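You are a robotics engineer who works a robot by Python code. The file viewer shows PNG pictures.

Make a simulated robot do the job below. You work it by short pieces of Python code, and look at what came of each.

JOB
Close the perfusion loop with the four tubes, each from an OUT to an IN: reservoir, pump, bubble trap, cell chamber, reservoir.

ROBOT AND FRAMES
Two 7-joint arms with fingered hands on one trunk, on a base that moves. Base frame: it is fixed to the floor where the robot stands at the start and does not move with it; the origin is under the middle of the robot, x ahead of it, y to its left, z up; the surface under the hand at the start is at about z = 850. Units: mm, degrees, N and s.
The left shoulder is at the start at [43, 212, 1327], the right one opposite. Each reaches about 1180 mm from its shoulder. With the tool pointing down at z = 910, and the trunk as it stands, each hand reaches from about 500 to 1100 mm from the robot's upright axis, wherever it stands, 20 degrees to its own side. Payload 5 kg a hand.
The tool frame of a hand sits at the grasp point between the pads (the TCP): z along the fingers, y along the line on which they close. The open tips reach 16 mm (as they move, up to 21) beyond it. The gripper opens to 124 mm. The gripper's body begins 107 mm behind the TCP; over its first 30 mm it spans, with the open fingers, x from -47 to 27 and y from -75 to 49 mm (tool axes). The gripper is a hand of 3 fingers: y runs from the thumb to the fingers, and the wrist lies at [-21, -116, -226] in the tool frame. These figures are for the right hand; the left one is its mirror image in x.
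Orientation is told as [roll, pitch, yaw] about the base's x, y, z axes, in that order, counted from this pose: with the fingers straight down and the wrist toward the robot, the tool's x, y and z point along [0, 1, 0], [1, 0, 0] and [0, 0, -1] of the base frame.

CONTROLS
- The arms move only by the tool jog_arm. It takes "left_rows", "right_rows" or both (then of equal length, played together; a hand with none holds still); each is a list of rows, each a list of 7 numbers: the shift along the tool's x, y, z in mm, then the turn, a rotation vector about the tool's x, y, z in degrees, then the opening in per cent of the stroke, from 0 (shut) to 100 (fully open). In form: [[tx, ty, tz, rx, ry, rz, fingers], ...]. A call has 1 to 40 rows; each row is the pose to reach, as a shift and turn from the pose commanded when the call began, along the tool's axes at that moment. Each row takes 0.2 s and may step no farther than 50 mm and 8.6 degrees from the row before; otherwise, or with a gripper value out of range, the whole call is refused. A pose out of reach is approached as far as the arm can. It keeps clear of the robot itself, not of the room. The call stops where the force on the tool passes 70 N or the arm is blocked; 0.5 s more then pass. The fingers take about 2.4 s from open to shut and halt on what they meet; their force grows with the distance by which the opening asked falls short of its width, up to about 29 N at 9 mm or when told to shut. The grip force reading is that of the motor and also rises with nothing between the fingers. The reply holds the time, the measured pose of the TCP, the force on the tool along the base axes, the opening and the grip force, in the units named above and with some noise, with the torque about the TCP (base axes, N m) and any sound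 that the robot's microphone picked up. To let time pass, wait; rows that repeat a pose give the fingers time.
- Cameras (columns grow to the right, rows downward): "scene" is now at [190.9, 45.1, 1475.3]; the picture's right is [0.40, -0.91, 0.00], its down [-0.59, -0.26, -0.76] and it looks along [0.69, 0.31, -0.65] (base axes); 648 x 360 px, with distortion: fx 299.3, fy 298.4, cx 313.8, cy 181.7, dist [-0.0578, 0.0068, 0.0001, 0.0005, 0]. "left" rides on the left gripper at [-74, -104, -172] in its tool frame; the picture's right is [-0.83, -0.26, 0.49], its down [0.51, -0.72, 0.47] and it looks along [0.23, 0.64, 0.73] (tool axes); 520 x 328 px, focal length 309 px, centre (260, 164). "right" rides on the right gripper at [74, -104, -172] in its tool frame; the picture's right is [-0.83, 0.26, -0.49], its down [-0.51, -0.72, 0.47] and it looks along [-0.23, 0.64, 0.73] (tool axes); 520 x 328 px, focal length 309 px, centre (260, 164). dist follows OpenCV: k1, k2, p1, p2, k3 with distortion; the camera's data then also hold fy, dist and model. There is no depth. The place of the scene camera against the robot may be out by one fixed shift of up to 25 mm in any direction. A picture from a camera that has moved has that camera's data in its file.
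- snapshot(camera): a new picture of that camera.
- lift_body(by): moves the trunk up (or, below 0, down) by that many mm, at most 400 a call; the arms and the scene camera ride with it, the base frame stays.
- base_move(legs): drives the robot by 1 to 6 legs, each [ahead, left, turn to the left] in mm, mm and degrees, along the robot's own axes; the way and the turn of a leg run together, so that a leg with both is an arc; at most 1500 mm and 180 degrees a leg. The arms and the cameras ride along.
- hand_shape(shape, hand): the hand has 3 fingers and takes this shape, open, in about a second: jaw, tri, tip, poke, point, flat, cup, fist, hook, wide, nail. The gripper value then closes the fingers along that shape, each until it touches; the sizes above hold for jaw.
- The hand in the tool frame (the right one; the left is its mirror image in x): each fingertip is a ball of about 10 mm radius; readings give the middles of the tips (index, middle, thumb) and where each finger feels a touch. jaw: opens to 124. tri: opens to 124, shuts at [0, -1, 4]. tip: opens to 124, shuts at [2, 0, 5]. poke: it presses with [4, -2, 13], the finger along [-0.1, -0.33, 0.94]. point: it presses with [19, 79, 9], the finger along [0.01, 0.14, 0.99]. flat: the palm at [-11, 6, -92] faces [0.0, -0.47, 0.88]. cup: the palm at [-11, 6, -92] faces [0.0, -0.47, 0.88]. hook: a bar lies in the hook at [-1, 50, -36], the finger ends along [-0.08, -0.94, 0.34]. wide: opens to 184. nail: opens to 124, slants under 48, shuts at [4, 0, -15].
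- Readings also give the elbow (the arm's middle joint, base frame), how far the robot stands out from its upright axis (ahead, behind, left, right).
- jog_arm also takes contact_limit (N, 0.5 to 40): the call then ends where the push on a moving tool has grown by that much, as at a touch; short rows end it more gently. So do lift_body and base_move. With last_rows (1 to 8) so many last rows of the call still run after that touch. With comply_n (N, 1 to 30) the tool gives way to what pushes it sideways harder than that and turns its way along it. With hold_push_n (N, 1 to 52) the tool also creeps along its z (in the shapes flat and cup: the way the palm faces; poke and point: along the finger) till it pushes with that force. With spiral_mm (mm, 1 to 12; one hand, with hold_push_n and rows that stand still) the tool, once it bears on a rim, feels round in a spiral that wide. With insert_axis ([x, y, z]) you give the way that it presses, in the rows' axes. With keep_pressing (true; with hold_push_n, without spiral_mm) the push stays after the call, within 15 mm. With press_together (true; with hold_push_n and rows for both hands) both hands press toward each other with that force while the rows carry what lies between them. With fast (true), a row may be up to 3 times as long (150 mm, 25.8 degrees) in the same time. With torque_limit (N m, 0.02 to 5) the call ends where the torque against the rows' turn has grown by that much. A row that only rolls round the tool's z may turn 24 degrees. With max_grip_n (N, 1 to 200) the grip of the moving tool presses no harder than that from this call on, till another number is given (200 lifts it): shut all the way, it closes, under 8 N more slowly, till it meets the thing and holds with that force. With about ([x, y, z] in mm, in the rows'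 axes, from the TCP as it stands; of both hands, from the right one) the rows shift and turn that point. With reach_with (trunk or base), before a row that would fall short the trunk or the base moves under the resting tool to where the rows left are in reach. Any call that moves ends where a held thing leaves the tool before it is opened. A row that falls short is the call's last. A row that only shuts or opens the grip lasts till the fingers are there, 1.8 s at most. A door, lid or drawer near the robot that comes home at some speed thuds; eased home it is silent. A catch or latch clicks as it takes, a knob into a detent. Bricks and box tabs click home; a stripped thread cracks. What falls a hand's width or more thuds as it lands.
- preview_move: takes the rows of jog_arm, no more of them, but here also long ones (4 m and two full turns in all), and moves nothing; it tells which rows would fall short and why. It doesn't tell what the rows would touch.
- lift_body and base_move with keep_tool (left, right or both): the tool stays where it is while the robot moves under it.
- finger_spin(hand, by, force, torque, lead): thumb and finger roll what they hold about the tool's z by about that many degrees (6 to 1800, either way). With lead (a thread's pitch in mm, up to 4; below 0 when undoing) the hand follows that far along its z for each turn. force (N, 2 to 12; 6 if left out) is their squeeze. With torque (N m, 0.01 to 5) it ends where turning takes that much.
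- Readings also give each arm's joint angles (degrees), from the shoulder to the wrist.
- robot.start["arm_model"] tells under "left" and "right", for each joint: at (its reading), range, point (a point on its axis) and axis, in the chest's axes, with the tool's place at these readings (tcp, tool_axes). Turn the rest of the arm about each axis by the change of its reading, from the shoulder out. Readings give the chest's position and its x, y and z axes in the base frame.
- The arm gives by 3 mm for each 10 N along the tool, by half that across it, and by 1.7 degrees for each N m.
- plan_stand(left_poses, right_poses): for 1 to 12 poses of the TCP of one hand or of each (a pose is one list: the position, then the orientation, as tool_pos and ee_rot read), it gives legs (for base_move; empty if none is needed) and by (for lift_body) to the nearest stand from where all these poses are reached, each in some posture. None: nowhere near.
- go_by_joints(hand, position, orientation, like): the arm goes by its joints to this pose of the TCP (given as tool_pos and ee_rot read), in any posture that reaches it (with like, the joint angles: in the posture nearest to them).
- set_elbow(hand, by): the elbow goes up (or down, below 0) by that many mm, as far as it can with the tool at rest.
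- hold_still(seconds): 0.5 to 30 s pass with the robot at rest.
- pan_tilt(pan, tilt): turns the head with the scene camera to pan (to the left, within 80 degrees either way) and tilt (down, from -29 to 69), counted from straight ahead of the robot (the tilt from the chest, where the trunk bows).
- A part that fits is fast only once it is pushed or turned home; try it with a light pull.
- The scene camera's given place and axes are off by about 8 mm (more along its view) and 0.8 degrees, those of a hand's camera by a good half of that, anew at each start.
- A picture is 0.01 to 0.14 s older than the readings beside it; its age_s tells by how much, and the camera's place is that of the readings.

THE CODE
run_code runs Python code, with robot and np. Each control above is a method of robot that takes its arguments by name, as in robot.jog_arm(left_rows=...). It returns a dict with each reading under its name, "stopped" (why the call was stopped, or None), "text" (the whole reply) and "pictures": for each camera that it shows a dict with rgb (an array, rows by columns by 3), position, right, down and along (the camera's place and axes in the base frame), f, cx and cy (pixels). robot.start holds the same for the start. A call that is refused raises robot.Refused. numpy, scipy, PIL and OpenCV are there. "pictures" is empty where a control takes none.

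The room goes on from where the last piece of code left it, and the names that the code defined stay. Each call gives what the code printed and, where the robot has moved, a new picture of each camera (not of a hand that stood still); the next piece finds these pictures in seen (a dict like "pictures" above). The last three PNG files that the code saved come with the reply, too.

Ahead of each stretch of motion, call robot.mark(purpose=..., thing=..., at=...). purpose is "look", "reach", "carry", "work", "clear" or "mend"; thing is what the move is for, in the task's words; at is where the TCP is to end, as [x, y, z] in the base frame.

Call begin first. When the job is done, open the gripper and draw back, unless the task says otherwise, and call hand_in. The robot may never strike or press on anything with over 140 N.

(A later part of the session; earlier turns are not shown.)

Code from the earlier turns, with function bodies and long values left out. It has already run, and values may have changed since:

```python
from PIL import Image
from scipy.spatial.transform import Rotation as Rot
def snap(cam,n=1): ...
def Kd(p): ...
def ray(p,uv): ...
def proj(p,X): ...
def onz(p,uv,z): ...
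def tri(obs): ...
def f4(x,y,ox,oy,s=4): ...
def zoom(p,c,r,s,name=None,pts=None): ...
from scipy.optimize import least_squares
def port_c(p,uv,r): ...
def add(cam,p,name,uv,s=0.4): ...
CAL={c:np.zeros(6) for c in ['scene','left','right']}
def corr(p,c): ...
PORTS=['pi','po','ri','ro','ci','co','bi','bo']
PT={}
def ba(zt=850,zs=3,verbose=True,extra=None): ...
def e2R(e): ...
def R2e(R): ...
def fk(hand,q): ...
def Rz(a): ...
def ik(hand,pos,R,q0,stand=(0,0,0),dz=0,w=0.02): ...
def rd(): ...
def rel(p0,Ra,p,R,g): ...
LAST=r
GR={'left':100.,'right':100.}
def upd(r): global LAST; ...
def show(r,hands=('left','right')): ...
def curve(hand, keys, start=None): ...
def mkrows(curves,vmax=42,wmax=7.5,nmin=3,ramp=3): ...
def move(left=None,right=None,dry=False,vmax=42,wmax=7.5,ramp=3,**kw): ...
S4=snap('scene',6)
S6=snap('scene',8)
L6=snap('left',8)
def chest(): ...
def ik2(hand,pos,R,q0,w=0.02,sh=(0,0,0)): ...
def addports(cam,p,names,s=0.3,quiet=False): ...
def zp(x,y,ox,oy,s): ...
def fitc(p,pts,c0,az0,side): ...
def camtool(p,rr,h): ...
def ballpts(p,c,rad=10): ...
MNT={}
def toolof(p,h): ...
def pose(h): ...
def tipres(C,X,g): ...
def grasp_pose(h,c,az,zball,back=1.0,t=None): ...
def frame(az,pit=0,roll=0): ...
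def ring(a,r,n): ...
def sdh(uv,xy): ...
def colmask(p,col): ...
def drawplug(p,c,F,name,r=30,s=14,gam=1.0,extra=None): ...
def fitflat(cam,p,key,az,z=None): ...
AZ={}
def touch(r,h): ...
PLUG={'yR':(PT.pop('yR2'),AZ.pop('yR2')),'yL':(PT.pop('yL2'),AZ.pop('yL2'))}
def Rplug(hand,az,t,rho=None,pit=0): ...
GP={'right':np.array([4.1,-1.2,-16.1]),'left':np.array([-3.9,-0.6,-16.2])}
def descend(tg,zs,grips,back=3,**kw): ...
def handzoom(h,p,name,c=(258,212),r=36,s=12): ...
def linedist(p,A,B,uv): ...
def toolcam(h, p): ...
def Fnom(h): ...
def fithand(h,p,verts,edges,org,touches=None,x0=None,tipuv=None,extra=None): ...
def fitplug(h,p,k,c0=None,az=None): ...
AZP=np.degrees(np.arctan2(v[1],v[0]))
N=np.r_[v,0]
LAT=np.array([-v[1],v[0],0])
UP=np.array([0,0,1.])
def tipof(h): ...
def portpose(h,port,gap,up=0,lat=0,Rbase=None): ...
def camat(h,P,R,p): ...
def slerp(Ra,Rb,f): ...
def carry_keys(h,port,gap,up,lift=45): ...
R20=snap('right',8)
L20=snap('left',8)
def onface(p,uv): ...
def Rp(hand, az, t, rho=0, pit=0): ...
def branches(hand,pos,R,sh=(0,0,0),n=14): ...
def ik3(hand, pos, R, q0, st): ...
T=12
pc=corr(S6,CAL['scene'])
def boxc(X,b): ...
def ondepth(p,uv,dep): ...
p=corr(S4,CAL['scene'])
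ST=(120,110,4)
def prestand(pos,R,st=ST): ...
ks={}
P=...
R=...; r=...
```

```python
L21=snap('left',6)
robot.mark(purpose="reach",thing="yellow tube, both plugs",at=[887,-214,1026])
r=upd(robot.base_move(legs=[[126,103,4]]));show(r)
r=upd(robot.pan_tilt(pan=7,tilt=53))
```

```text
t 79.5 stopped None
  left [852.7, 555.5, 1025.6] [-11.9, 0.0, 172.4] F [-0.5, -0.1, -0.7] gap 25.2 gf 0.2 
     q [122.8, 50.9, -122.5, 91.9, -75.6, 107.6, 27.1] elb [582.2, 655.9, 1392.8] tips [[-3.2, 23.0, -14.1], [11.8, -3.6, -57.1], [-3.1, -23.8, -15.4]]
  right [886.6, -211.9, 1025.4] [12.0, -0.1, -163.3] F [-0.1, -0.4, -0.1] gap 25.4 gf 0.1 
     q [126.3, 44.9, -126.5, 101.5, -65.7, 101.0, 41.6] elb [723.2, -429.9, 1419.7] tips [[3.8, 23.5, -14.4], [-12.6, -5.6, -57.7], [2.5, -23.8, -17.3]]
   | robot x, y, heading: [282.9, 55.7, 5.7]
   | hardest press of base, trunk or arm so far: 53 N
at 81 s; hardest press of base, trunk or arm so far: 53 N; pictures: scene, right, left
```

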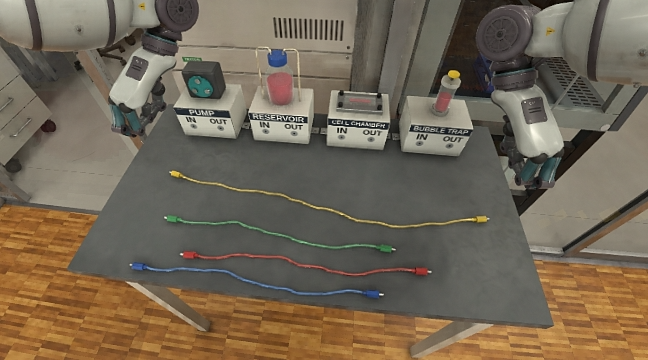

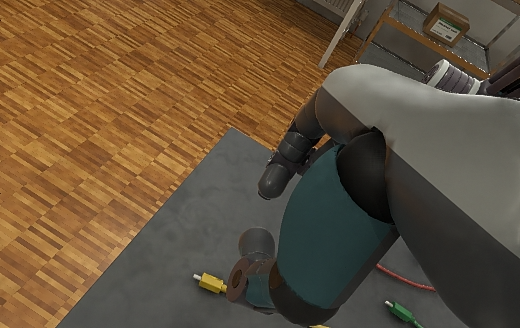

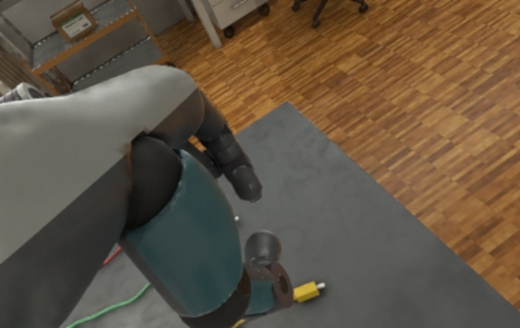

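```python
S22=snap('scene',8);R22=snap('right',8);L22=snap('left',8)
PT['yR3']=PLUG['yR'][0].copy();PT['yL3']=PLUG['yL'][0].copy()
AZ.update(yR3=PLUG['yR'][1],yL3=PLUG['yL'][1],gL=92,gR=-84,rL=100,rR=-80,bL=100,bR=-84)
def addplug(cam,p,k,s=0.6,draw=None):
    c,a,dl=fitflat(cam,p,k,AZ[k]);pc=corr(p,CAL[cam]);uv=proj(pc,c)[0];print(cam,k,c,round(a,1),round(dl,2),uv-proj(pc,PT[k])[0])
    add(cam,p,k,uv,s)
    if draw is not None: draw.append(drawplug(pc,c,frame(a),None,r=20,s=8))
    return c,a
ims=[]
for cam,p,k,s_ in [('right',R20,'yR3',1.2),('left',L20,'yL3',1.2),('right',R22,'yR3',.6),('right',R22,'gR',.6),('left',L21,'yL3',.6),('left',L21,'gL',.6),('left',L21,'bL',.6)]+[('scene',S22,k,.5) for k in ['yL3','yR3','gL','gR','rL','rR','bL','bR']]:
    c,a=addplug(cam,p,k,s_,ims)
    if cam!='scene' or k in ('rL','rR','bR'): AZ[k]=a
addports('scene',S22,PORTS)
W=Image.new('RGB',(1600,960));[W.paste(im,(320*(i%5),320*(i//5))) for i,im in enumerate(ims)];W.save('a.png')
s=ba(extra=tipres,zt=850,zs=0.7)
```

```text
right yR3 [ 887.2 -213.9  855.7] -73.4 0.69 [-0. -0.]
left yL3 [855.  554.  855.7] 82.3 0.61 [-0. -0.]
right yR3 [ 876.2 -216.4  855.7] -74.2 0.81 [ 4.4 -9.6]
right gR [753.1  -0.8 855.8] -85.3 0.07 [ 1.1 -7.8]
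left yL3 [852.4 553.3 855.7] 83.5 0.62 [-3.1 -2.1]
left gL [727.4 494.9 855.8] 93.4 0.34 [-1.2 -0.9]
left bL [603.4 509.9 855.7] 96.8 0.17 [-1.2 -0.3]
scene yL3 [856.6 553.6 855.7] 80.1 0.54 [ 0.4 -0.4]
scene yR3 [ 885.9 -211.6  855.7] -78.0 0.45 [-0.9  0.3]
scene gL [730.7 494.1 855.8] 93.5 0.17 [ 0.8 -0.5]
scene gR [764.7   2.2 855.8] -85.7 0.25 [-0.8 -0.7]
scene rL [656.6 413.7 855.7] 97.7 0.16 [ 0.6 -0.4]
scene rR [728.5 -74.6 855.8] -81.6 0.16 [-1.6 -0.9]
scene bL [606.9 510.  855.7] 95.5 0.1 [ 0.8 -0.7]
scene bR [660.7  19.5 855.7] -82.8 0.11 [-0.5 -0.7]
scene pi [193.1 126. ] [193.3 125.9] 3.2
scene po [220. 128.] [220.2 127.8] 3.4
scene ri [265.1 131.2] [265.3 131. ] 3.5
scene ro [293.6 133.5] [293.8 133.2] 3.6
scene ci [341. 137.] [341.1 136.9] 3.6
scene co [370.5 139.3] [370.5 139.1] 3.6
scene bi [419.1 143.2] [419.1 143.1] 3.5
scene bo [449.1 145.7] [449.  145.5] 3.4
cost 58.36540557999998 g [849.83 889.94  79.94]
scene [ 0.65  0.08  0.35 -4.11  2.98 -9.64]
left [-0.13 -0.15 -0.06 -3.98  1.27  1.34]
right [ 0.39  0.19 -0.12  5.36  4.63 -3.88]
bL [604.1 509.9 856.1]
bR [656.8  18.4 856.2]
bi [1070.2  -60.7  889.9]
bo [1078.5 -140.3  889.9]
ci [1047.8  148.3  889.9]
co [1056.3   68.8  890. ]
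gL [728.2 494.5 856.1]
gR [760.    0.2 856.8]
pi [1003.8  565.6  889.9]
po [1011.8  486.2  890. ]
rL [653.8 413.2 856.2]
rR [724.1 -77.  856.3]
ri [1025.8  357.   889.9]
ro [1033.9  277.4  890. ]
yL [852.3 548.8 856.3]
yL3 [853.8 553.2 856.4]
yR [ 873.8 -227.7  856. ]
yR3 [ 881.2 -214.6  856.7]
  big right ro [0.8 0.2]
at 81 s; hardest press of base, trunk or arm so far: 53 N; pictures: a.png
```

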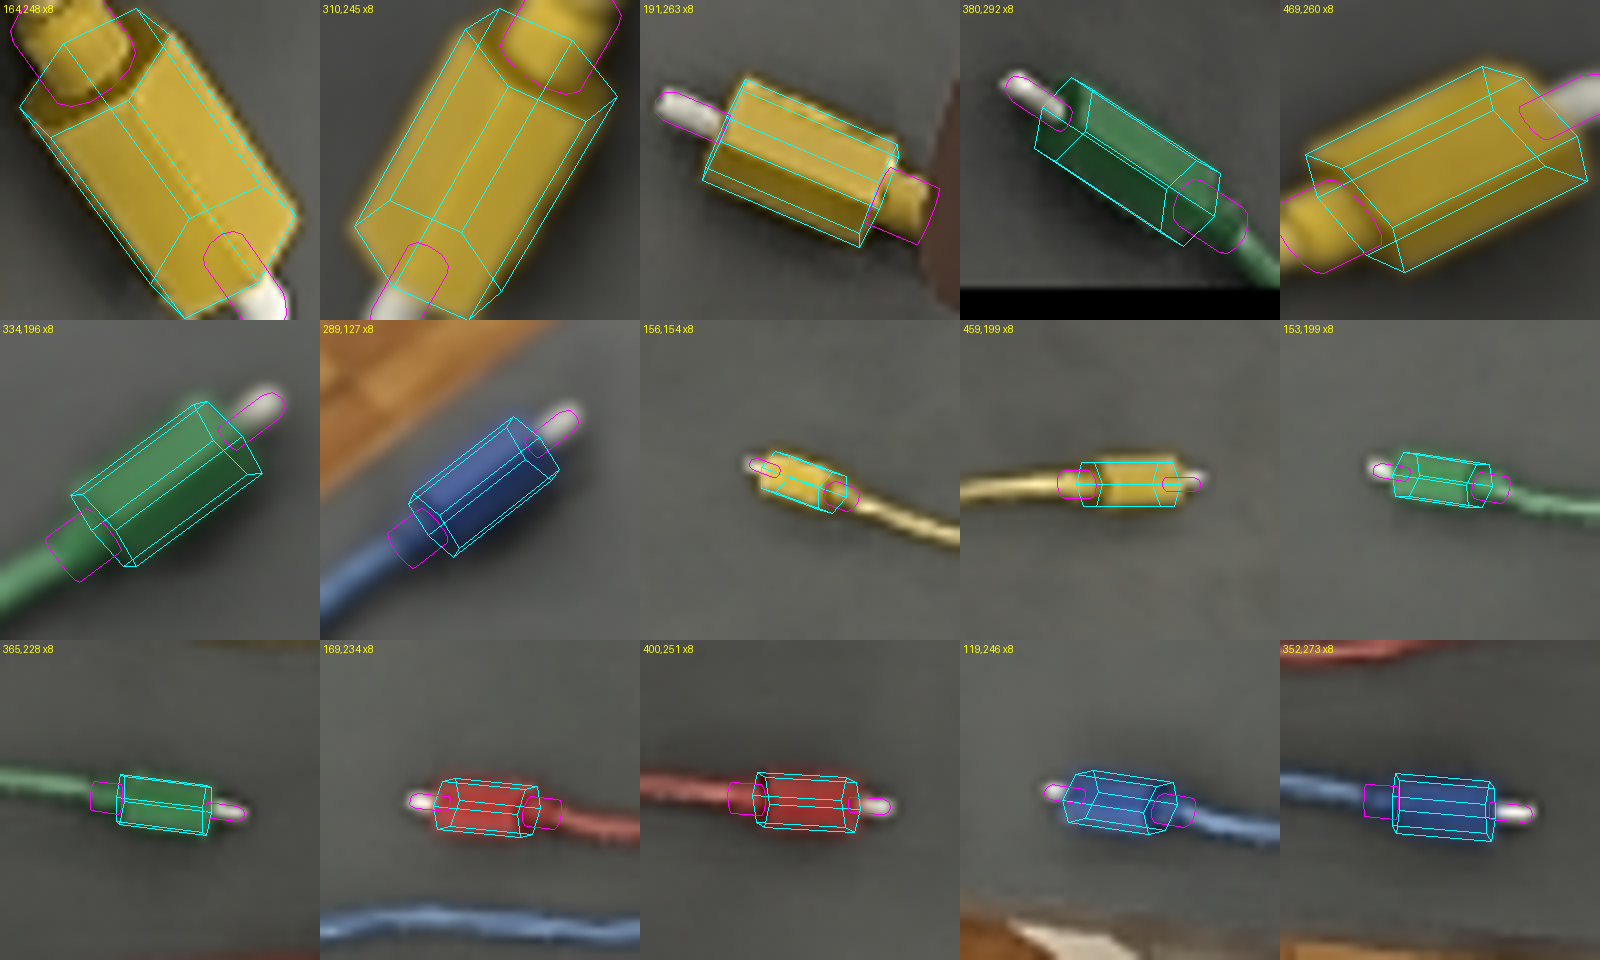

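```python
RHO=0
def grasp_pose(h,c,az,zball,back=4.0,t=None):
    R=Rp(h,az,T if t is None else t,RHO);d=np.array([np.cos(np.radians(az)),np.sin(np.radians(az)),0])
    g=np.array([c[0],c[1],zball])-back*d;return g-R@GP[h],R
PLUG['yL']=(PT['yL3'].copy(),83.);PLUG['yR']=(PT['yR3'].copy(),-74.)
ks={h:[(*grasp_pose(h,*PLUG[k],888),21)] for h,k in (('left','yL'),('right','yR'))}
move(**ks,dry=True)
robot.mark(purpose="reach",thing="yellow tube, both plugs",at=[float(a) for a in ks['right'][0][0]])
r=move(**ks,vmax=32)
```

```text
7 rows every row is in reach
left fingertips at the last pose, as now bent (base frame): [[829.0, 553.0, 888.0], [853.0, 525.0, 926.0], [876.0, 546.0, 889.0]]
right fingertips at the last pose, as now bent (base frame): [[857.0, -218.0, 887.0], [877.0, -185.0, 926.0], [902.0, -203.0, 890.0]]
t 82.7 stopped None
  left [852.6, 549.1, 873.4] [-12.1, -0.3, 173.0] F [-0.9, 0.0, 0.9] gap 25.2 gf 0.0 
     q [110.4, 46.1, -124.7, 85.3, -79.3, 96.1, 27.0] elb [619.1, 631.0, 1324.4] tips [[-3.2, 23.0, -14.1], [11.8, -3.6, -57.1], [-3.1, -23.8, -15.4]]
  right [878.6, -211.5, 871.9] [12.3, -0.3, -163.8] F [0.4, -0.4, 0.9] gap 25.4 gf 0.1 
     q [111.7, 42.0, -126.2, 95.6, -73.7, 92.1, 41.7] elb [749.6, -406.7, 1331.6] tips [[3.8, 23.5, -14.4], [-12.6, -5.6, -57.7], [2.5, -23.8, -17.3]]
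   | left joints allow a turn about the tool's z of: [200.0, -150.0]
   | right joints allow a turn about the tool's z of: [130.0, -220.0]
   | robot x, y, heading: [282.8, 55.7, 5.7]
   | hardest press of base, trunk or arm so far: 53 N
at 83 s; hardest press of base, trunk or arm so far: 53 N; pictures: scene, right, left
```

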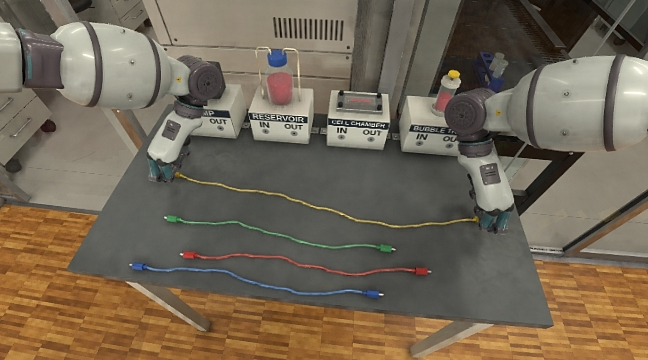

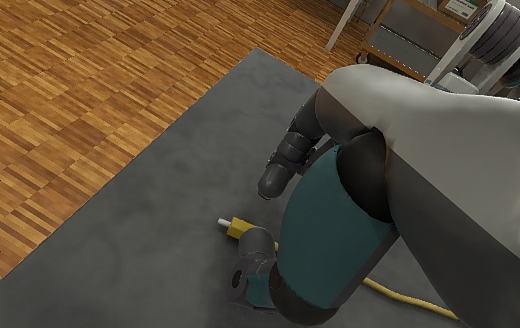

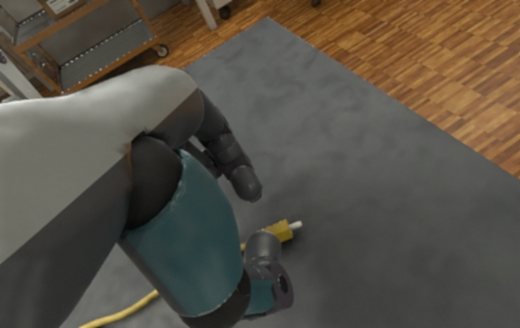

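```python
R23=snap('right',8);L23=snap('left',8)
for h,p,k in (('right',R23,'yR'),('left',L23,'yL')):
    print(pose(h)[0],ks[h][0][0]);drawplug(corr(p,CAL[h]),PLUG[k][0],frame(PLUG[k][1]),h+'_o.png',r=40,s=11,gam=0.8)
```

```text
[ 878.9 -210.6  871.7] [ 878.8 -210.4  871.4]
[853.4 548.  873.7] [852.6 548.9 871.3]
at 83 s; hardest press of base, trunk or arm so far: 53 N; pictures: right_o.png, left_o.png
```

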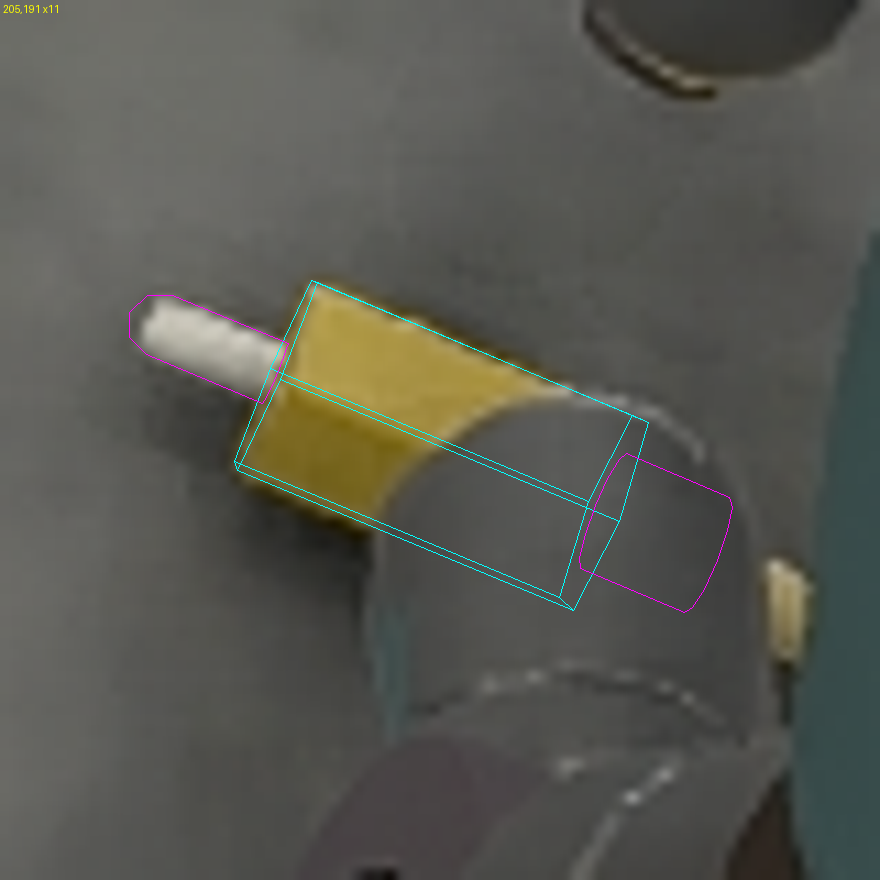

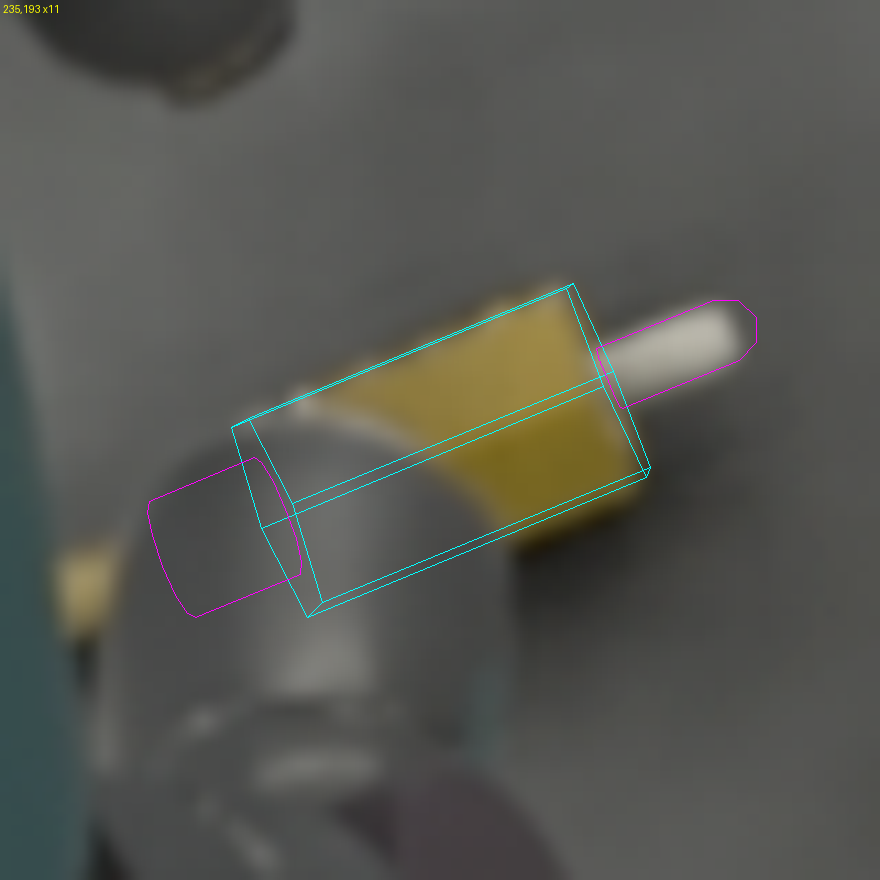

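```python
PLUG['yL']=(PT['yL3']-np.array([0.1,0.8,0]),83.)
tg={'left':PLUG['yL'],'right':PLUG['yR']}
robot.mark(purpose="reach",thing="yellow tube, both plugs",at=[879,-210,845])
r=descend(tg,[883,878,873,869,866,864,863,862,861,860,859,858],[21]*12,back=4,contact_limit=3)
z=[[0,0,0,0,0,0,21]]*2+[[0,0,0,0,0,0,0]]*5
r=upd(robot.jog_arm(left_rows=z,right_rows=z,max_grip_n=5,hold_push_n=3));GR.update(left=0,right=0);show(r)
R24=snap('right',4);L24=snap('left',4);handzoom('right',R24,'a.png',c=(248,215));handzoom('left',L24,'b.png',c=(272,215))
```

```text
t 85.6 stopped stopped in row 11 (left hand): the force on the tool changed by as much as was asked; the commanded pose now lies on the row's line, as far along as the tool got
  left [850.5, 547.9, 845.7] [-12.1, -0.2, 173.0] F [-0.7, 0.1, 1.5] gap 26.1 gf 0.1 
     q [107.8, 45.3, -124.6, 83.7, -80.1, 94.2, 26.7] elb [625.7, 628.8, 1306.2] tips [[-3.2, 23.0, -14.1], [11.8, -3.6, -57.1], [-3.1, -23.8, -15.4]]
  right [878.3, -210.2, 845.1] [11.7, 0.3, -164.3] F [0.0, -0.6, -0.9] gap 25.7 gf 0.1 
     q [109.3, 41.5, -126.1, 94.0, -74.7, 90.0, 41.4] elb [749.7, -405.4, 1315.7] tips [[3.8, 23.5, -14.4], [-12.6, -5.6, -57.7], [2.5, -23.8, -17.3]]
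   | left_touch: [-, -, [3.5, -15.4, -6.4]]
   | left joints allow a turn about the tool's z of: [200.0, -150.0]
   | right joints allow a turn about the tool's z of: [130.0, -210.0]
   | robot x, y, heading: [282.8, 55.7, 5.7]
   | hardest press of base, trunk or arm so far: 53 N
   | stopped in row 11 (left hand): the force on the tool changed by as much as was asked; the commanded pose now lies on the row's line, as far along as the tool got
left pinch point [852.2 548.1 861.3] tips z [859.1, 860.3]
right pinch point [ 880.7 -209.7  860.5] tips z [858.6, 861.5]
t 88.0 stopped None
  left [850.0, 550.0, 844.5] [-12.1, -0.2, 173.0] F [0.6, -0.5, 2.8] gap 8.0 gf 5.3 
     q [107.6, 45.2, -124.6, 83.5, -80.1, 94.2, 26.6] elb [624.5, 628.3, 1305.7] tips [[-6.0, 11.0, -14.5], [12.4, -3.8, -68.2], [-2.8, -18.3, -16.8]]
  right [878.4, -209.4, 844.5] [11.7, 0.3, -164.3] F [1.4, -0.3, 2.3] gap 8.8 gf 5.2 
     q [109.1, 41.5, -126.0, 93.9, -74.7, 89.9, 41.3] elb [752.5, -403.1, 1313.6] tips [[5.9, 11.6, -14.1], [-13.0, -4.8, -66.9], [2.6, -16.7, -17.2]]
   | left_mean force: [0.47, -0.12, 2.44]
   | left_touch: [[-4.5, 5.0, -11.1], -, [-1.1, -9.9, -10.3]]
   | right_mean force: [0.26, -0.2, 2.37]
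   | right_touch: [[5.1, 5.5, -10.5], -, [1.3, -9.0, -11.3]]
   | left joints allow a turn about the tool's z of: [200.0, -150.0]
   | right joints allow a turn about the tool's z of: [130.0, -210.0]
   | robot x, y, heading: [282.8, 55.7, 5.7]
   | hardest press of base, trunk or arm so far: 53 N
a.png origin 212 179 scale 12
b.png origin 236 179 scale 12
at 88 s; hardest press of base, trunk or arm so far: 53 N; pictures: scene, right, left, a.png, b.png
```

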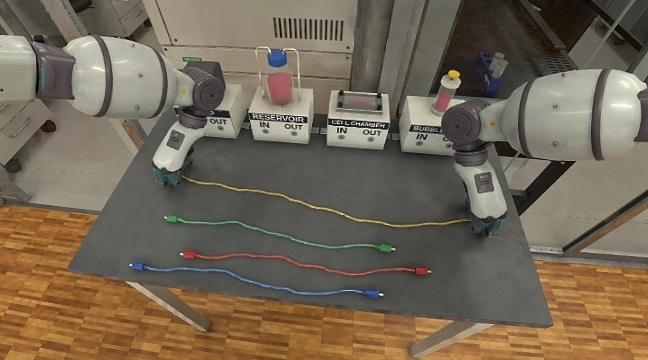

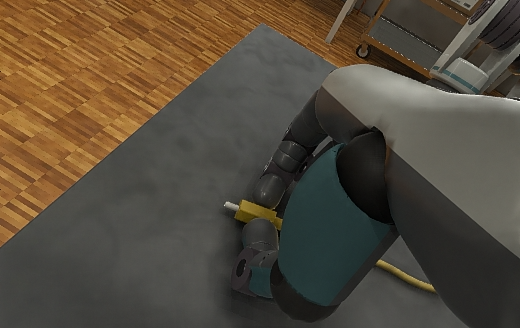

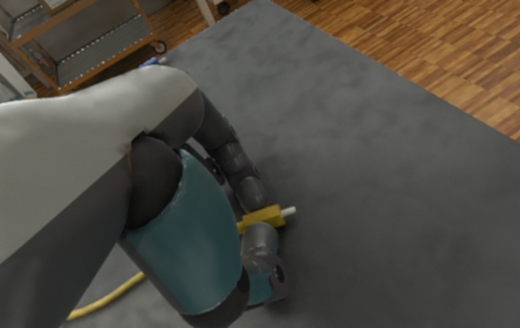

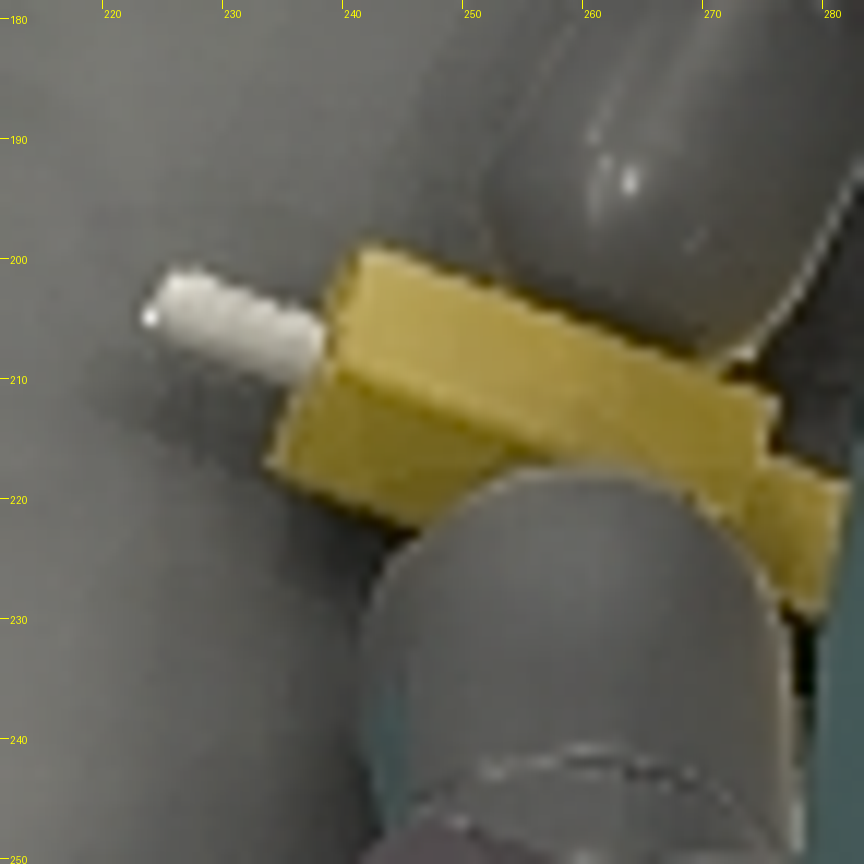

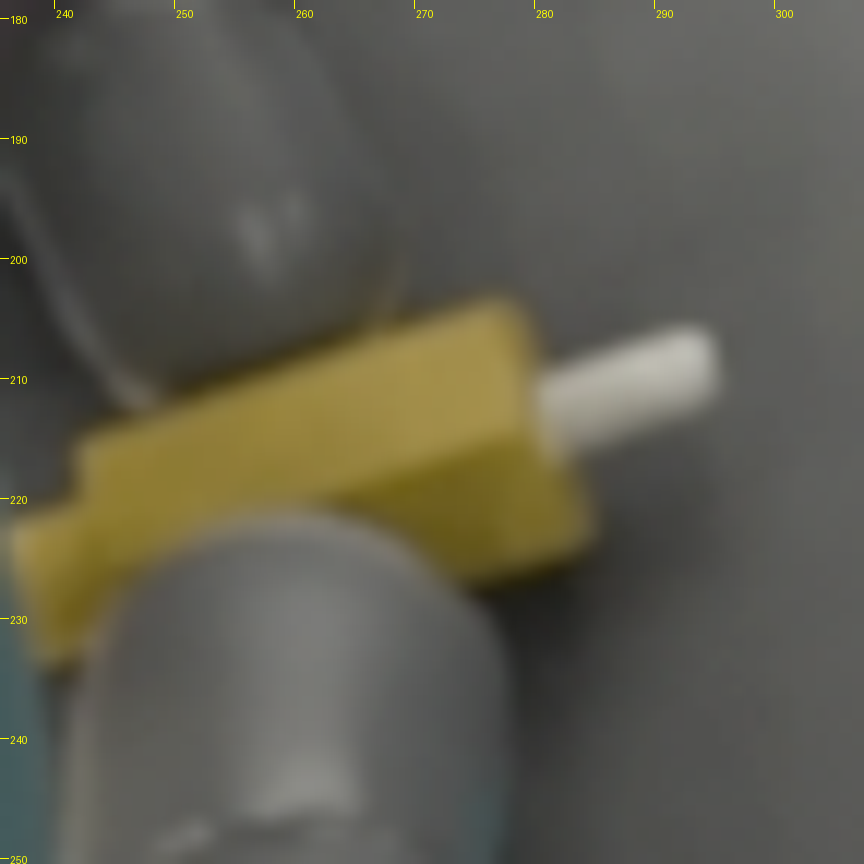

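```python
robot.mark(purpose="carry",thing="yellow tube",at=[878,-209,868])
z=[[0,0,0,0,0,0,0]]*3
r=upd(robot.jog_arm(left_rows=z,right_rows=z,max_grip_n=14,hold_push_n=3));show(r)
rows={}
for h in tg:
    P,R=pose(h);rows[h+'_rows']=[rel(P,R,P+[0,(-1 if h=='left' else 1)*dz*0.2,dz],R,0) for dz in (2,5,10,16,22,25,25)]
r=upd(robot.jog_arm(**rows));show(r)
R25=snap('right',6);L25=snap('left',6);handzoom('right',R25,'a.png',c=(248,215));handzoom('left',L25,'b.png',c=(272,215))
```

```text
t 88.8 stopped None
  left [850.0, 550.0, 844.6] [-12.1, -0.2, 173.0] F [-0.1, -1.4, 2.0] gap 7.5 gf 5.1 
     q [107.7, 45.2, -124.6, 83.5, -80.1, 94.2, 26.6] elb [624.5, 628.3, 1305.7] tips [[-6.0, 11.0, -14.5], [11.5, -3.8, -62.7], [-2.8, -18.3, -16.8]]
  right [878.4, -209.4, 844.5] [11.7, 0.3, -164.3] F [0.2, -1.1, 2.8] gap 8.8 gf 5.0 
     q [109.1, 41.5, -126.0, 93.9, -74.7, 89.9, 41.3] elb [752.5, -403.1, 1313.6] tips [[5.9, 11.6, -14.1], [-13.2, -4.5, -64.6], [2.6, -16.7, -17.2]]
   | left_mean force: [0.61, -1.09, 2.89]
   | left_touch: [[-4.8, 5.4, -11.0], -, [-3.1, -9.6, -11.5]]
   | right_mean force: [0.76, 0.32, 2.37]
   | right_touch: [[5.2, 5.9, -10.4], -, [1.4, -8.5, -11.1]]
   | left joints allow a turn about the tool's z of: [200.0, -150.0]
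   | right joints allow a turn about the tool's z of: [130.0, -210.0]
   | robot x, y, heading: [282.8, 55.7, 5.7]
   | hardest press of base, trunk or arm so far: 53 N
t 90.7 stopped None
  left [850.8, 544.2, 867.7] [-12.1, -0.3, 173.0] F [0.2, 0.5, 0.6] gap 4.8 gf 6.7 
     q [109.5, 46.0, -123.9, 85.4, -79.7, 96.0, 27.5] elb [624.2, 631.3, 1317.6] tips [[-7.6, 9.5, -14.1], [11.4, -4.6, -70.0], [-3.8, -16.4, -16.3]]
  right [879.5, -206.1, 868.1] [11.7, 0.3, -164.3] F [-0.7, 0.2, -0.7] gap 4.8 gf 6.6 
     q [110.9, 42.1, -125.2, 95.5, -73.8, 91.7, 42.2] elb [749.8, -406.1, 1327.7] tips [[5.6, 11.5, -14.6], [-11.9, -4.5, -69.1], [2.9, -16.5, -16.0]]
   | left_touch: [[-2.4, 2.7, -6.8], -, [-0.8, -8.7, -8.6]]
   | right_touch: [[2.4, 3.7, -8.2], -, [2.1, -8.3, -9.1]]
   | left joints allow a turn about the tool's z of: [200.0, -150.0]
   | right joints allow a turn about the tool's z of: [130.0, -220.0]
   | robot x, y, heading: [282.8, 55.7, 5.7]
   | hardest press of base, trunk or arm so far: 53 N
a.png origin 212 179 scale 12
b.png origin 236 179 scale 12
at 91 s; hardest press of base, trunk or arm so far: 53 N; pictures: scene, right, left, a.png, b.png
```

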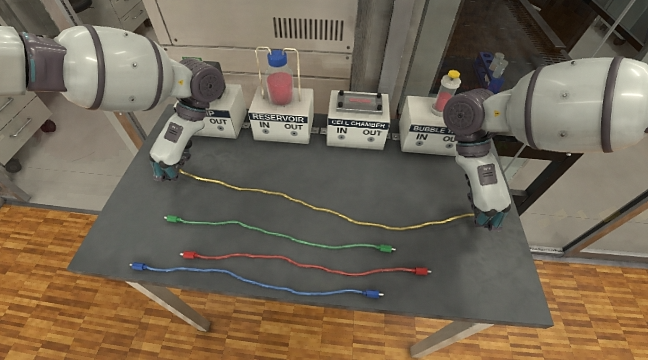

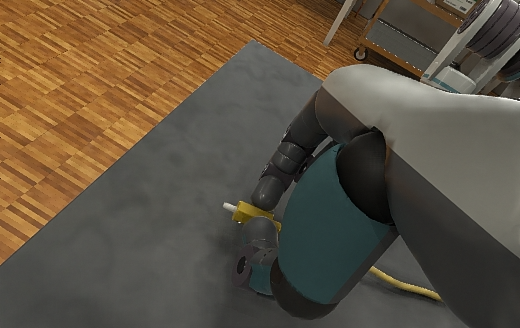

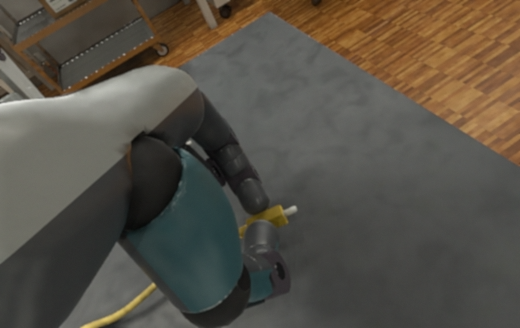

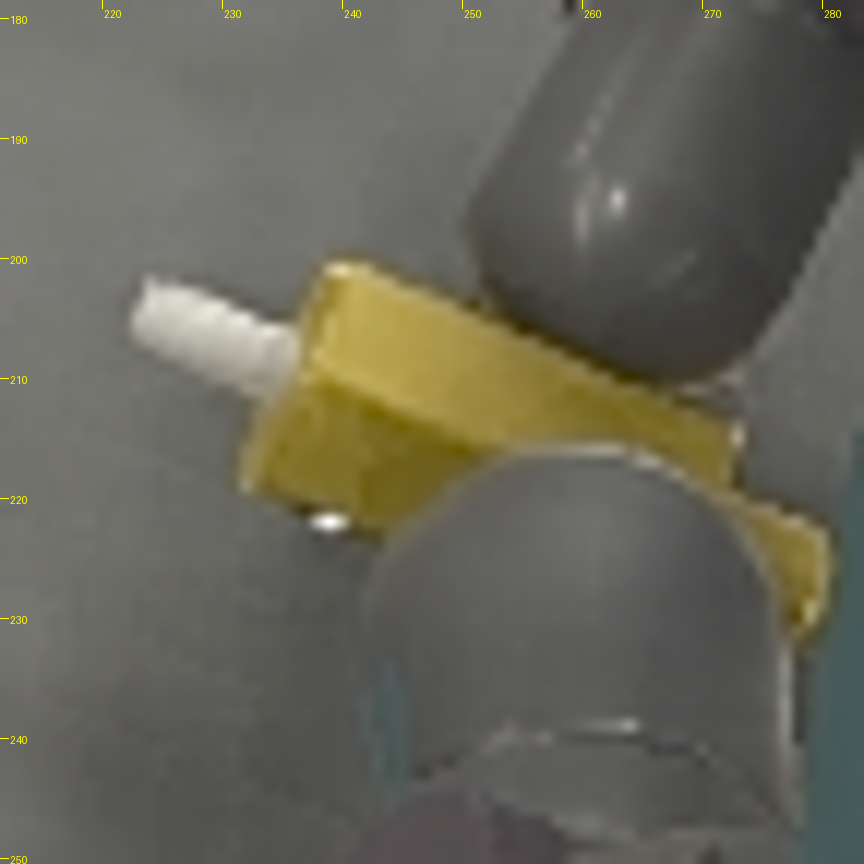

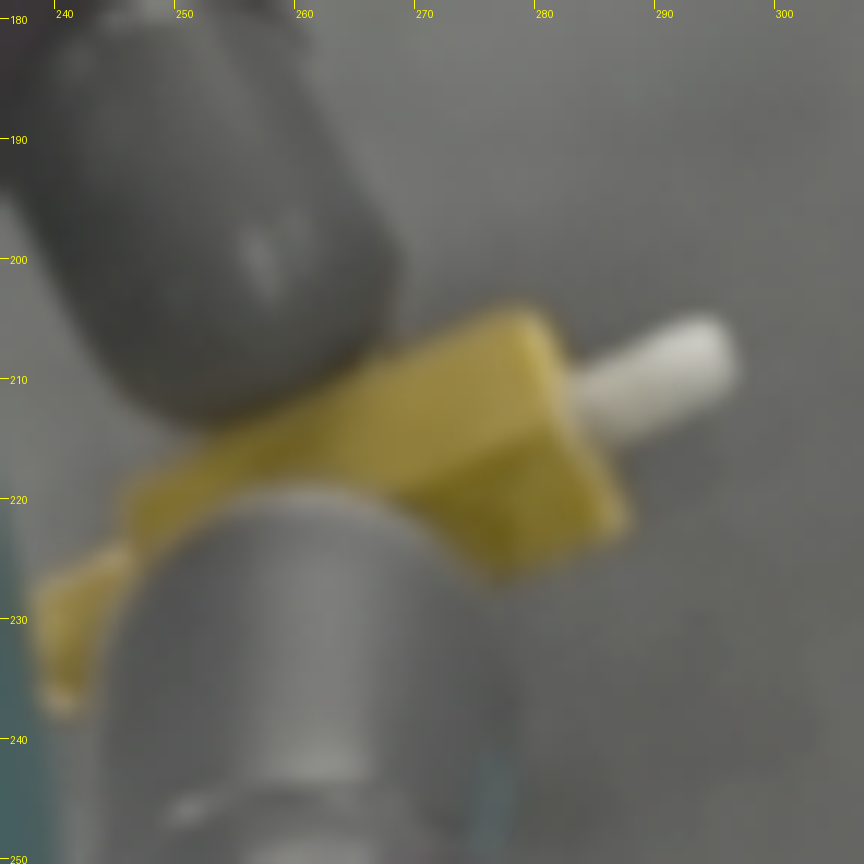

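```python
PL,PR,TL,TR=24.0,7.6,9.7,2.0
BODY=np.r_[ring(-PL/2,PR,6),ring(PL/2,PR,6)];REL=np.r_[ring(-PL/2,4,12),ring(-PL/2-7.5,4,12)]
TIP=np.r_[ring(PL/2,TR,10),ring(PL/2+TL-.7,TR,10),ring(PL/2+TL,TR*.7,10),[[PL/2+TL,0,0]]]
def Fnom(h): return Rp(h,0,0).T     # plug frame in tool axes at zero lean
def fithand(h,p,pts,org,y0=None,ztab=None,yaw_sd=4,name=None):
    # pts: ff front top-far, fn front top-near, fm front mid-near, rf rear top-far, tip = middle of the tip's end, en = a point on the top-near edge, em = on the mid-near edge
    q=toolcam(h,p);F0=Fnom(h);I=dict(f=2,n=1,m=0) if h=='right' else dict(f=1,n=2,m=3);P,R=toolof(p,h)
    def PF(x): return x[:3],F0@frame(*x[3:6])
    def res(x):
        c,F=PF(x);B=c+BODY@F.T;r=[]
        for k,uv in pts.items():
            uv=zp(*uv,*org)
            if k=='tip': r+=list((proj(q,c+F[:,0]*(PL/2+TL))[0]-uv)/0.4)
            elif k[0]=='e': r.append(linedist(q,B[I[k[1]]],B[I[k[1]]+6],uv)/0.4)
            else: r+=list((proj(q,B[I[k[1]]+(6 if k[0]=='f' else 0)])[0]-uv)/0.5)
        if y0 is not None: r+=[(c[1]-y0)/0.5,x[3]/yaw_sd]
        if ztab is not None: r+=[((P+R@c)[2]-ztab)/0.2,(R@F[:,0])[2]/0.005]
        return np.array(r)
    s=least_squares(res,[8 if h=='right' else -8,-2,-10,0,-8,0]);c,F=PF(s.x);sd=np.sqrt(np.diag(np.linalg.inv(s.jac.T@s.jac)))
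    print(h,'centre',c,'yaw,pitch,roll',s.x[3:],'sd',sd,'rms',np.sqrt(np.mean(s.fun**2)).round(2),'tip',c+F[:,0]*(PL/2+TL))
    return c,F,drawplug(q,c,F,name,r=34,s=9,gam=0.7)
a=fithand('right',R24,dict(ff=(365,246),fn=(335,366),fm=(265,461),rf=(780,397),tip=(155,293),en=(545,452),em=(415,530)),(212,179,12),ztab=856.6)
b=fithand('left',L24,dict(ff=(505,295),fn=(520,432),fm=(598,538),rf=(74,445),tip=(716,358),en=(345,497),em=(475,588)),(236,179,12),ztab=856.6)
c_=fithand('right',R25,dict(ff=(338,254),fn=(312,366),fm=(238,486),rf=(743,423),tip=(139,305),en=(495,447),em=(380,543)),(212,179,12),y0=a[0][1])
d_=fithand('left',L25,dict(ff=(528,302),fn=(552,424),fm=(634,530),rf=(120,490),tip=(729,346),en=(400,490),em=(505,588)),(236,179,12),y0=b[0][1])
W=Image.new('RGB',(1224,1224));[W.paste(o[2],(612*(i%2),612*(i//2))) for i,o in enumerate((a,b,c_,d_))];W.save('a.png')
INH={'right':c_[:2],'left':d_[:2]}
```

```text
right centre [  7.6  -2.5 -12. ] yaw,pitch,roll [  2.6 -11.7  -4.6] sd [0.1 0.3 0.2 0.8 0.3 2.6] rms 1.09 tip [28.8 -3.5 -7.6]
left centre [ -7.5  -2.8 -10.5] yaw,pitch,roll [ -4.3 -11.9   2.1] sd [0.1 0.3 0.2 0.8 0.3 2.5] rms 1.16 tip [-28.7  -4.4  -6. ]
right centre [ 7.1 -2.3 -7.7] yaw,pitch,roll [ -0.7 -13.2   3.3] sd [0.3 0.5 0.8 1.4 2.2 2.5] rms 0.99 tip [28.3 -2.  -2.7]
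left centre [-7.5 -2.4 -5.7] yaw,pitch,roll [ 1.4 -9.9 -3.2] sd [0.3 0.5 0.9 1.4 2.2 2.4] rms 1.17 tip [-28.8  -1.8  -1.9]
at 91 s; hardest press of base, trunk or arm so far: 53 N; pictures: a.png
```

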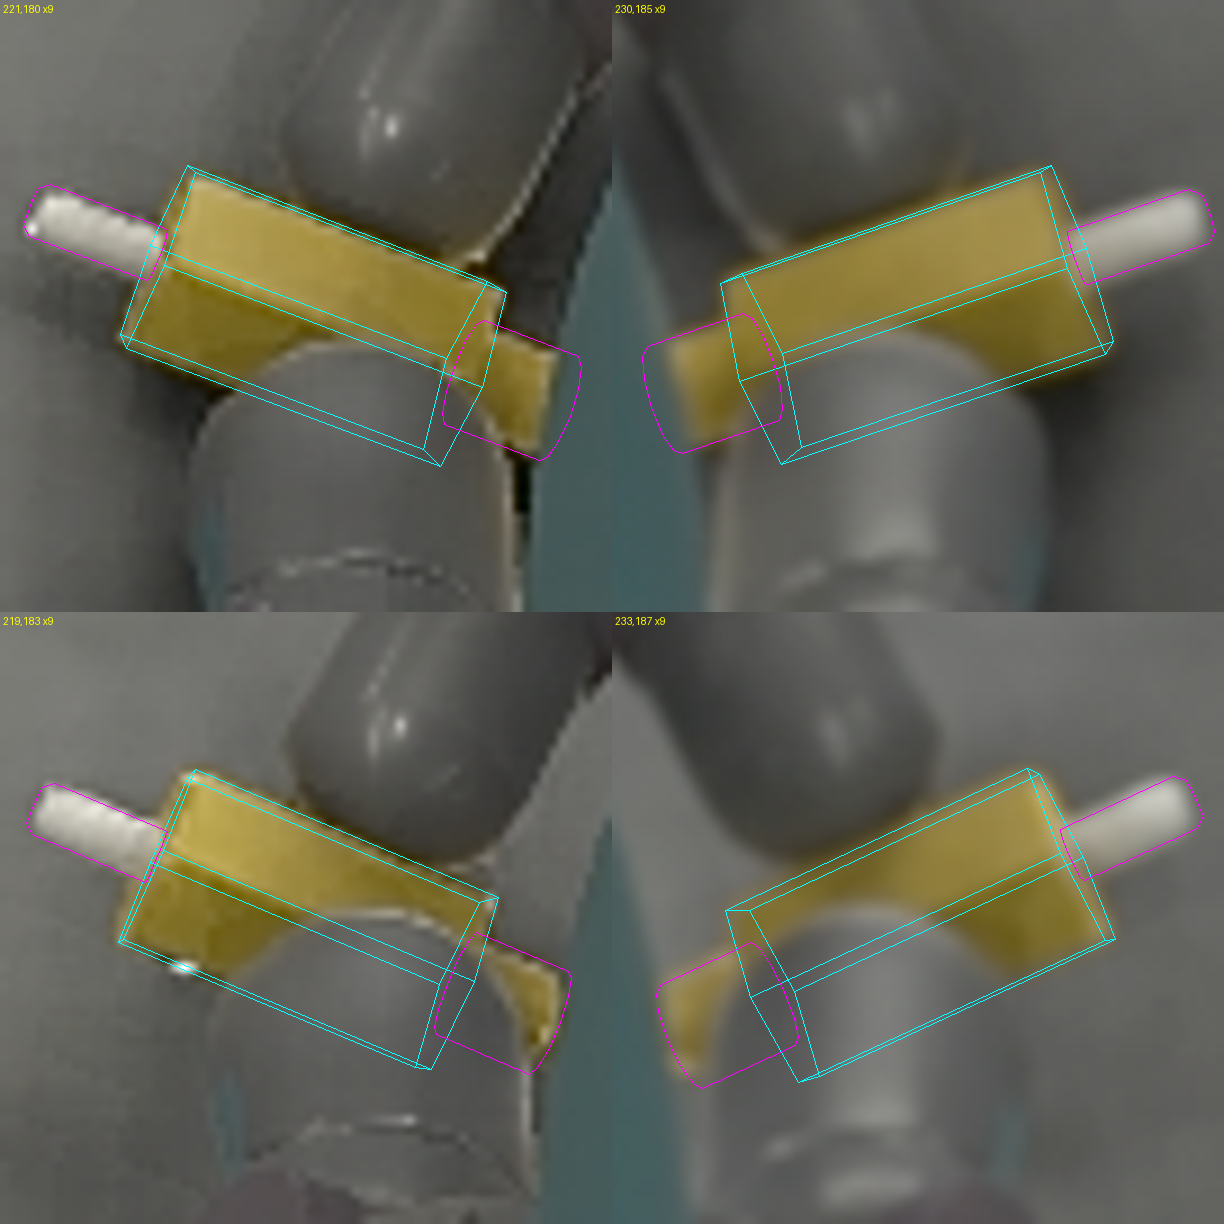

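```python
def setface():
    global AZP,N,LAT
    pp=np.array([PT[k] for k in PORTS]);v=np.linalg.svd(pp[:,:2]-pp[:,:2].mean(0))[2][1];v*=np.sign(v[0]);AZP=np.degrees(np.arctan2(v[1],v[0]));N=np.r_[v,0];LAT=np.array([-v[1],v[0],0]);return AZP
print(setface())
ROLL={'left':0,'right':0}
def portpose(h,port,gap,up=0,lat=0):
    R=Rp(h,AZP,T,ROLL[h]);d=R@INH[h][1][:,0];ax=np.cross(d,N);R=Rot.from_rotvec(ax/max(np.linalg.norm(ax),1e-9)*np.arcsin(np.linalg.norm(ax))).as_matrix()@R
    return PT[port]-gap*N+up*UP+lat*LAT-R@tipof(h),R
def carry_keys(h,port,gap,up=0):
    P,R=pose(h);Pe,Re=portpose(h,port,gap,up);D=Pe-P
    return [(P+D*[.2,.35,.5],slerp(R,Re,.2),0),(P+D*[.7,.9,1],slerp(R,Re,.85),0),(Pe,Re,0)]
ks={'left':carry_keys('left','po',60),'right':carry_keys('right','bi',60)}
move(**ks,dry=True,vmax=16,wmax=4.5)
robot.mark(purpose="carry",thing="yellow tube to pump OUT and bubble trap IN",at=[float(a) for a in ks['right'][-1][0]])
r=move(**ks,vmax=16,wmax=4.5)
R26=snap('right',6);L26=snap('left',6);handzoom('right',R26,'a.png',c=(248,215));handzoom('left',L26,'b.png',c=(272,215))
```

```text
6.064251926330036
22 rows every row is in reach
left fingertips at the last pose, as now bent (base frame): [[926.0, 490.0, 900.0], [900.0, 474.0, 952.0], [926.0, 463.0, 902.0]]
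right fingertips at the last pose, as now bent (base frame): [[987.0, -82.0, 894.0], [956.0, -71.0, 943.0], [981.0, -56.0, 895.0]]
t 95.6 stopped None
  left [923.3, 480.4, 885.9] [-10.4, 0.4, 95.0] F [-0.1, -0.2, -0.6] gap 4.2 gf 6.3 
     q [113.9, 46.4, -126.9, 104.9, -120.8, 86.5, -20.3] elb [618.8, 634.7, 1342.0] tips [[-7.6, 9.5, -14.1], [12.0, -2.8, -71.2], [-4.0, -16.7, -15.8]]
  right [982.8, -69.9, 879.3] [13.4, -0.3, -82.9] F [0.0, -0.7, -0.2] gap 4.9 gf 6.0 
     q [112.9, 29.7, -126.9, 103.6, -114.9, 89.6, -6.5] elb [794.8, -312.4, 1345.5] tips [[5.6, 11.5, -14.6], [-12.0, -3.3, -71.2], [3.9, -16.0, -17.1]]
   | left_touch: [[-2.6, 2.8, -7.2], -, [-2.4, -8.6, -7.3]]
   | right_touch: [[2.4, 4.3, -8.0], -, [1.2, -7.5, -8.9]]
   | left joints allow a turn about the tool's z of: [120.0, -220.0]
   | right joints allow a turn about the tool's z of: [200.0, -80.0]
   | robot x, y, heading: [282.8, 55.7, 5.7]
   | hardest press of base, trunk or arm so far: 53 N
a.png origin 212 179 scale 12
b.png origin 236 179 scale 12
at 96 s; hardest press of base, trunk or arm so far: 53 N; pictures: scene, right, left, a.png, b.png
```

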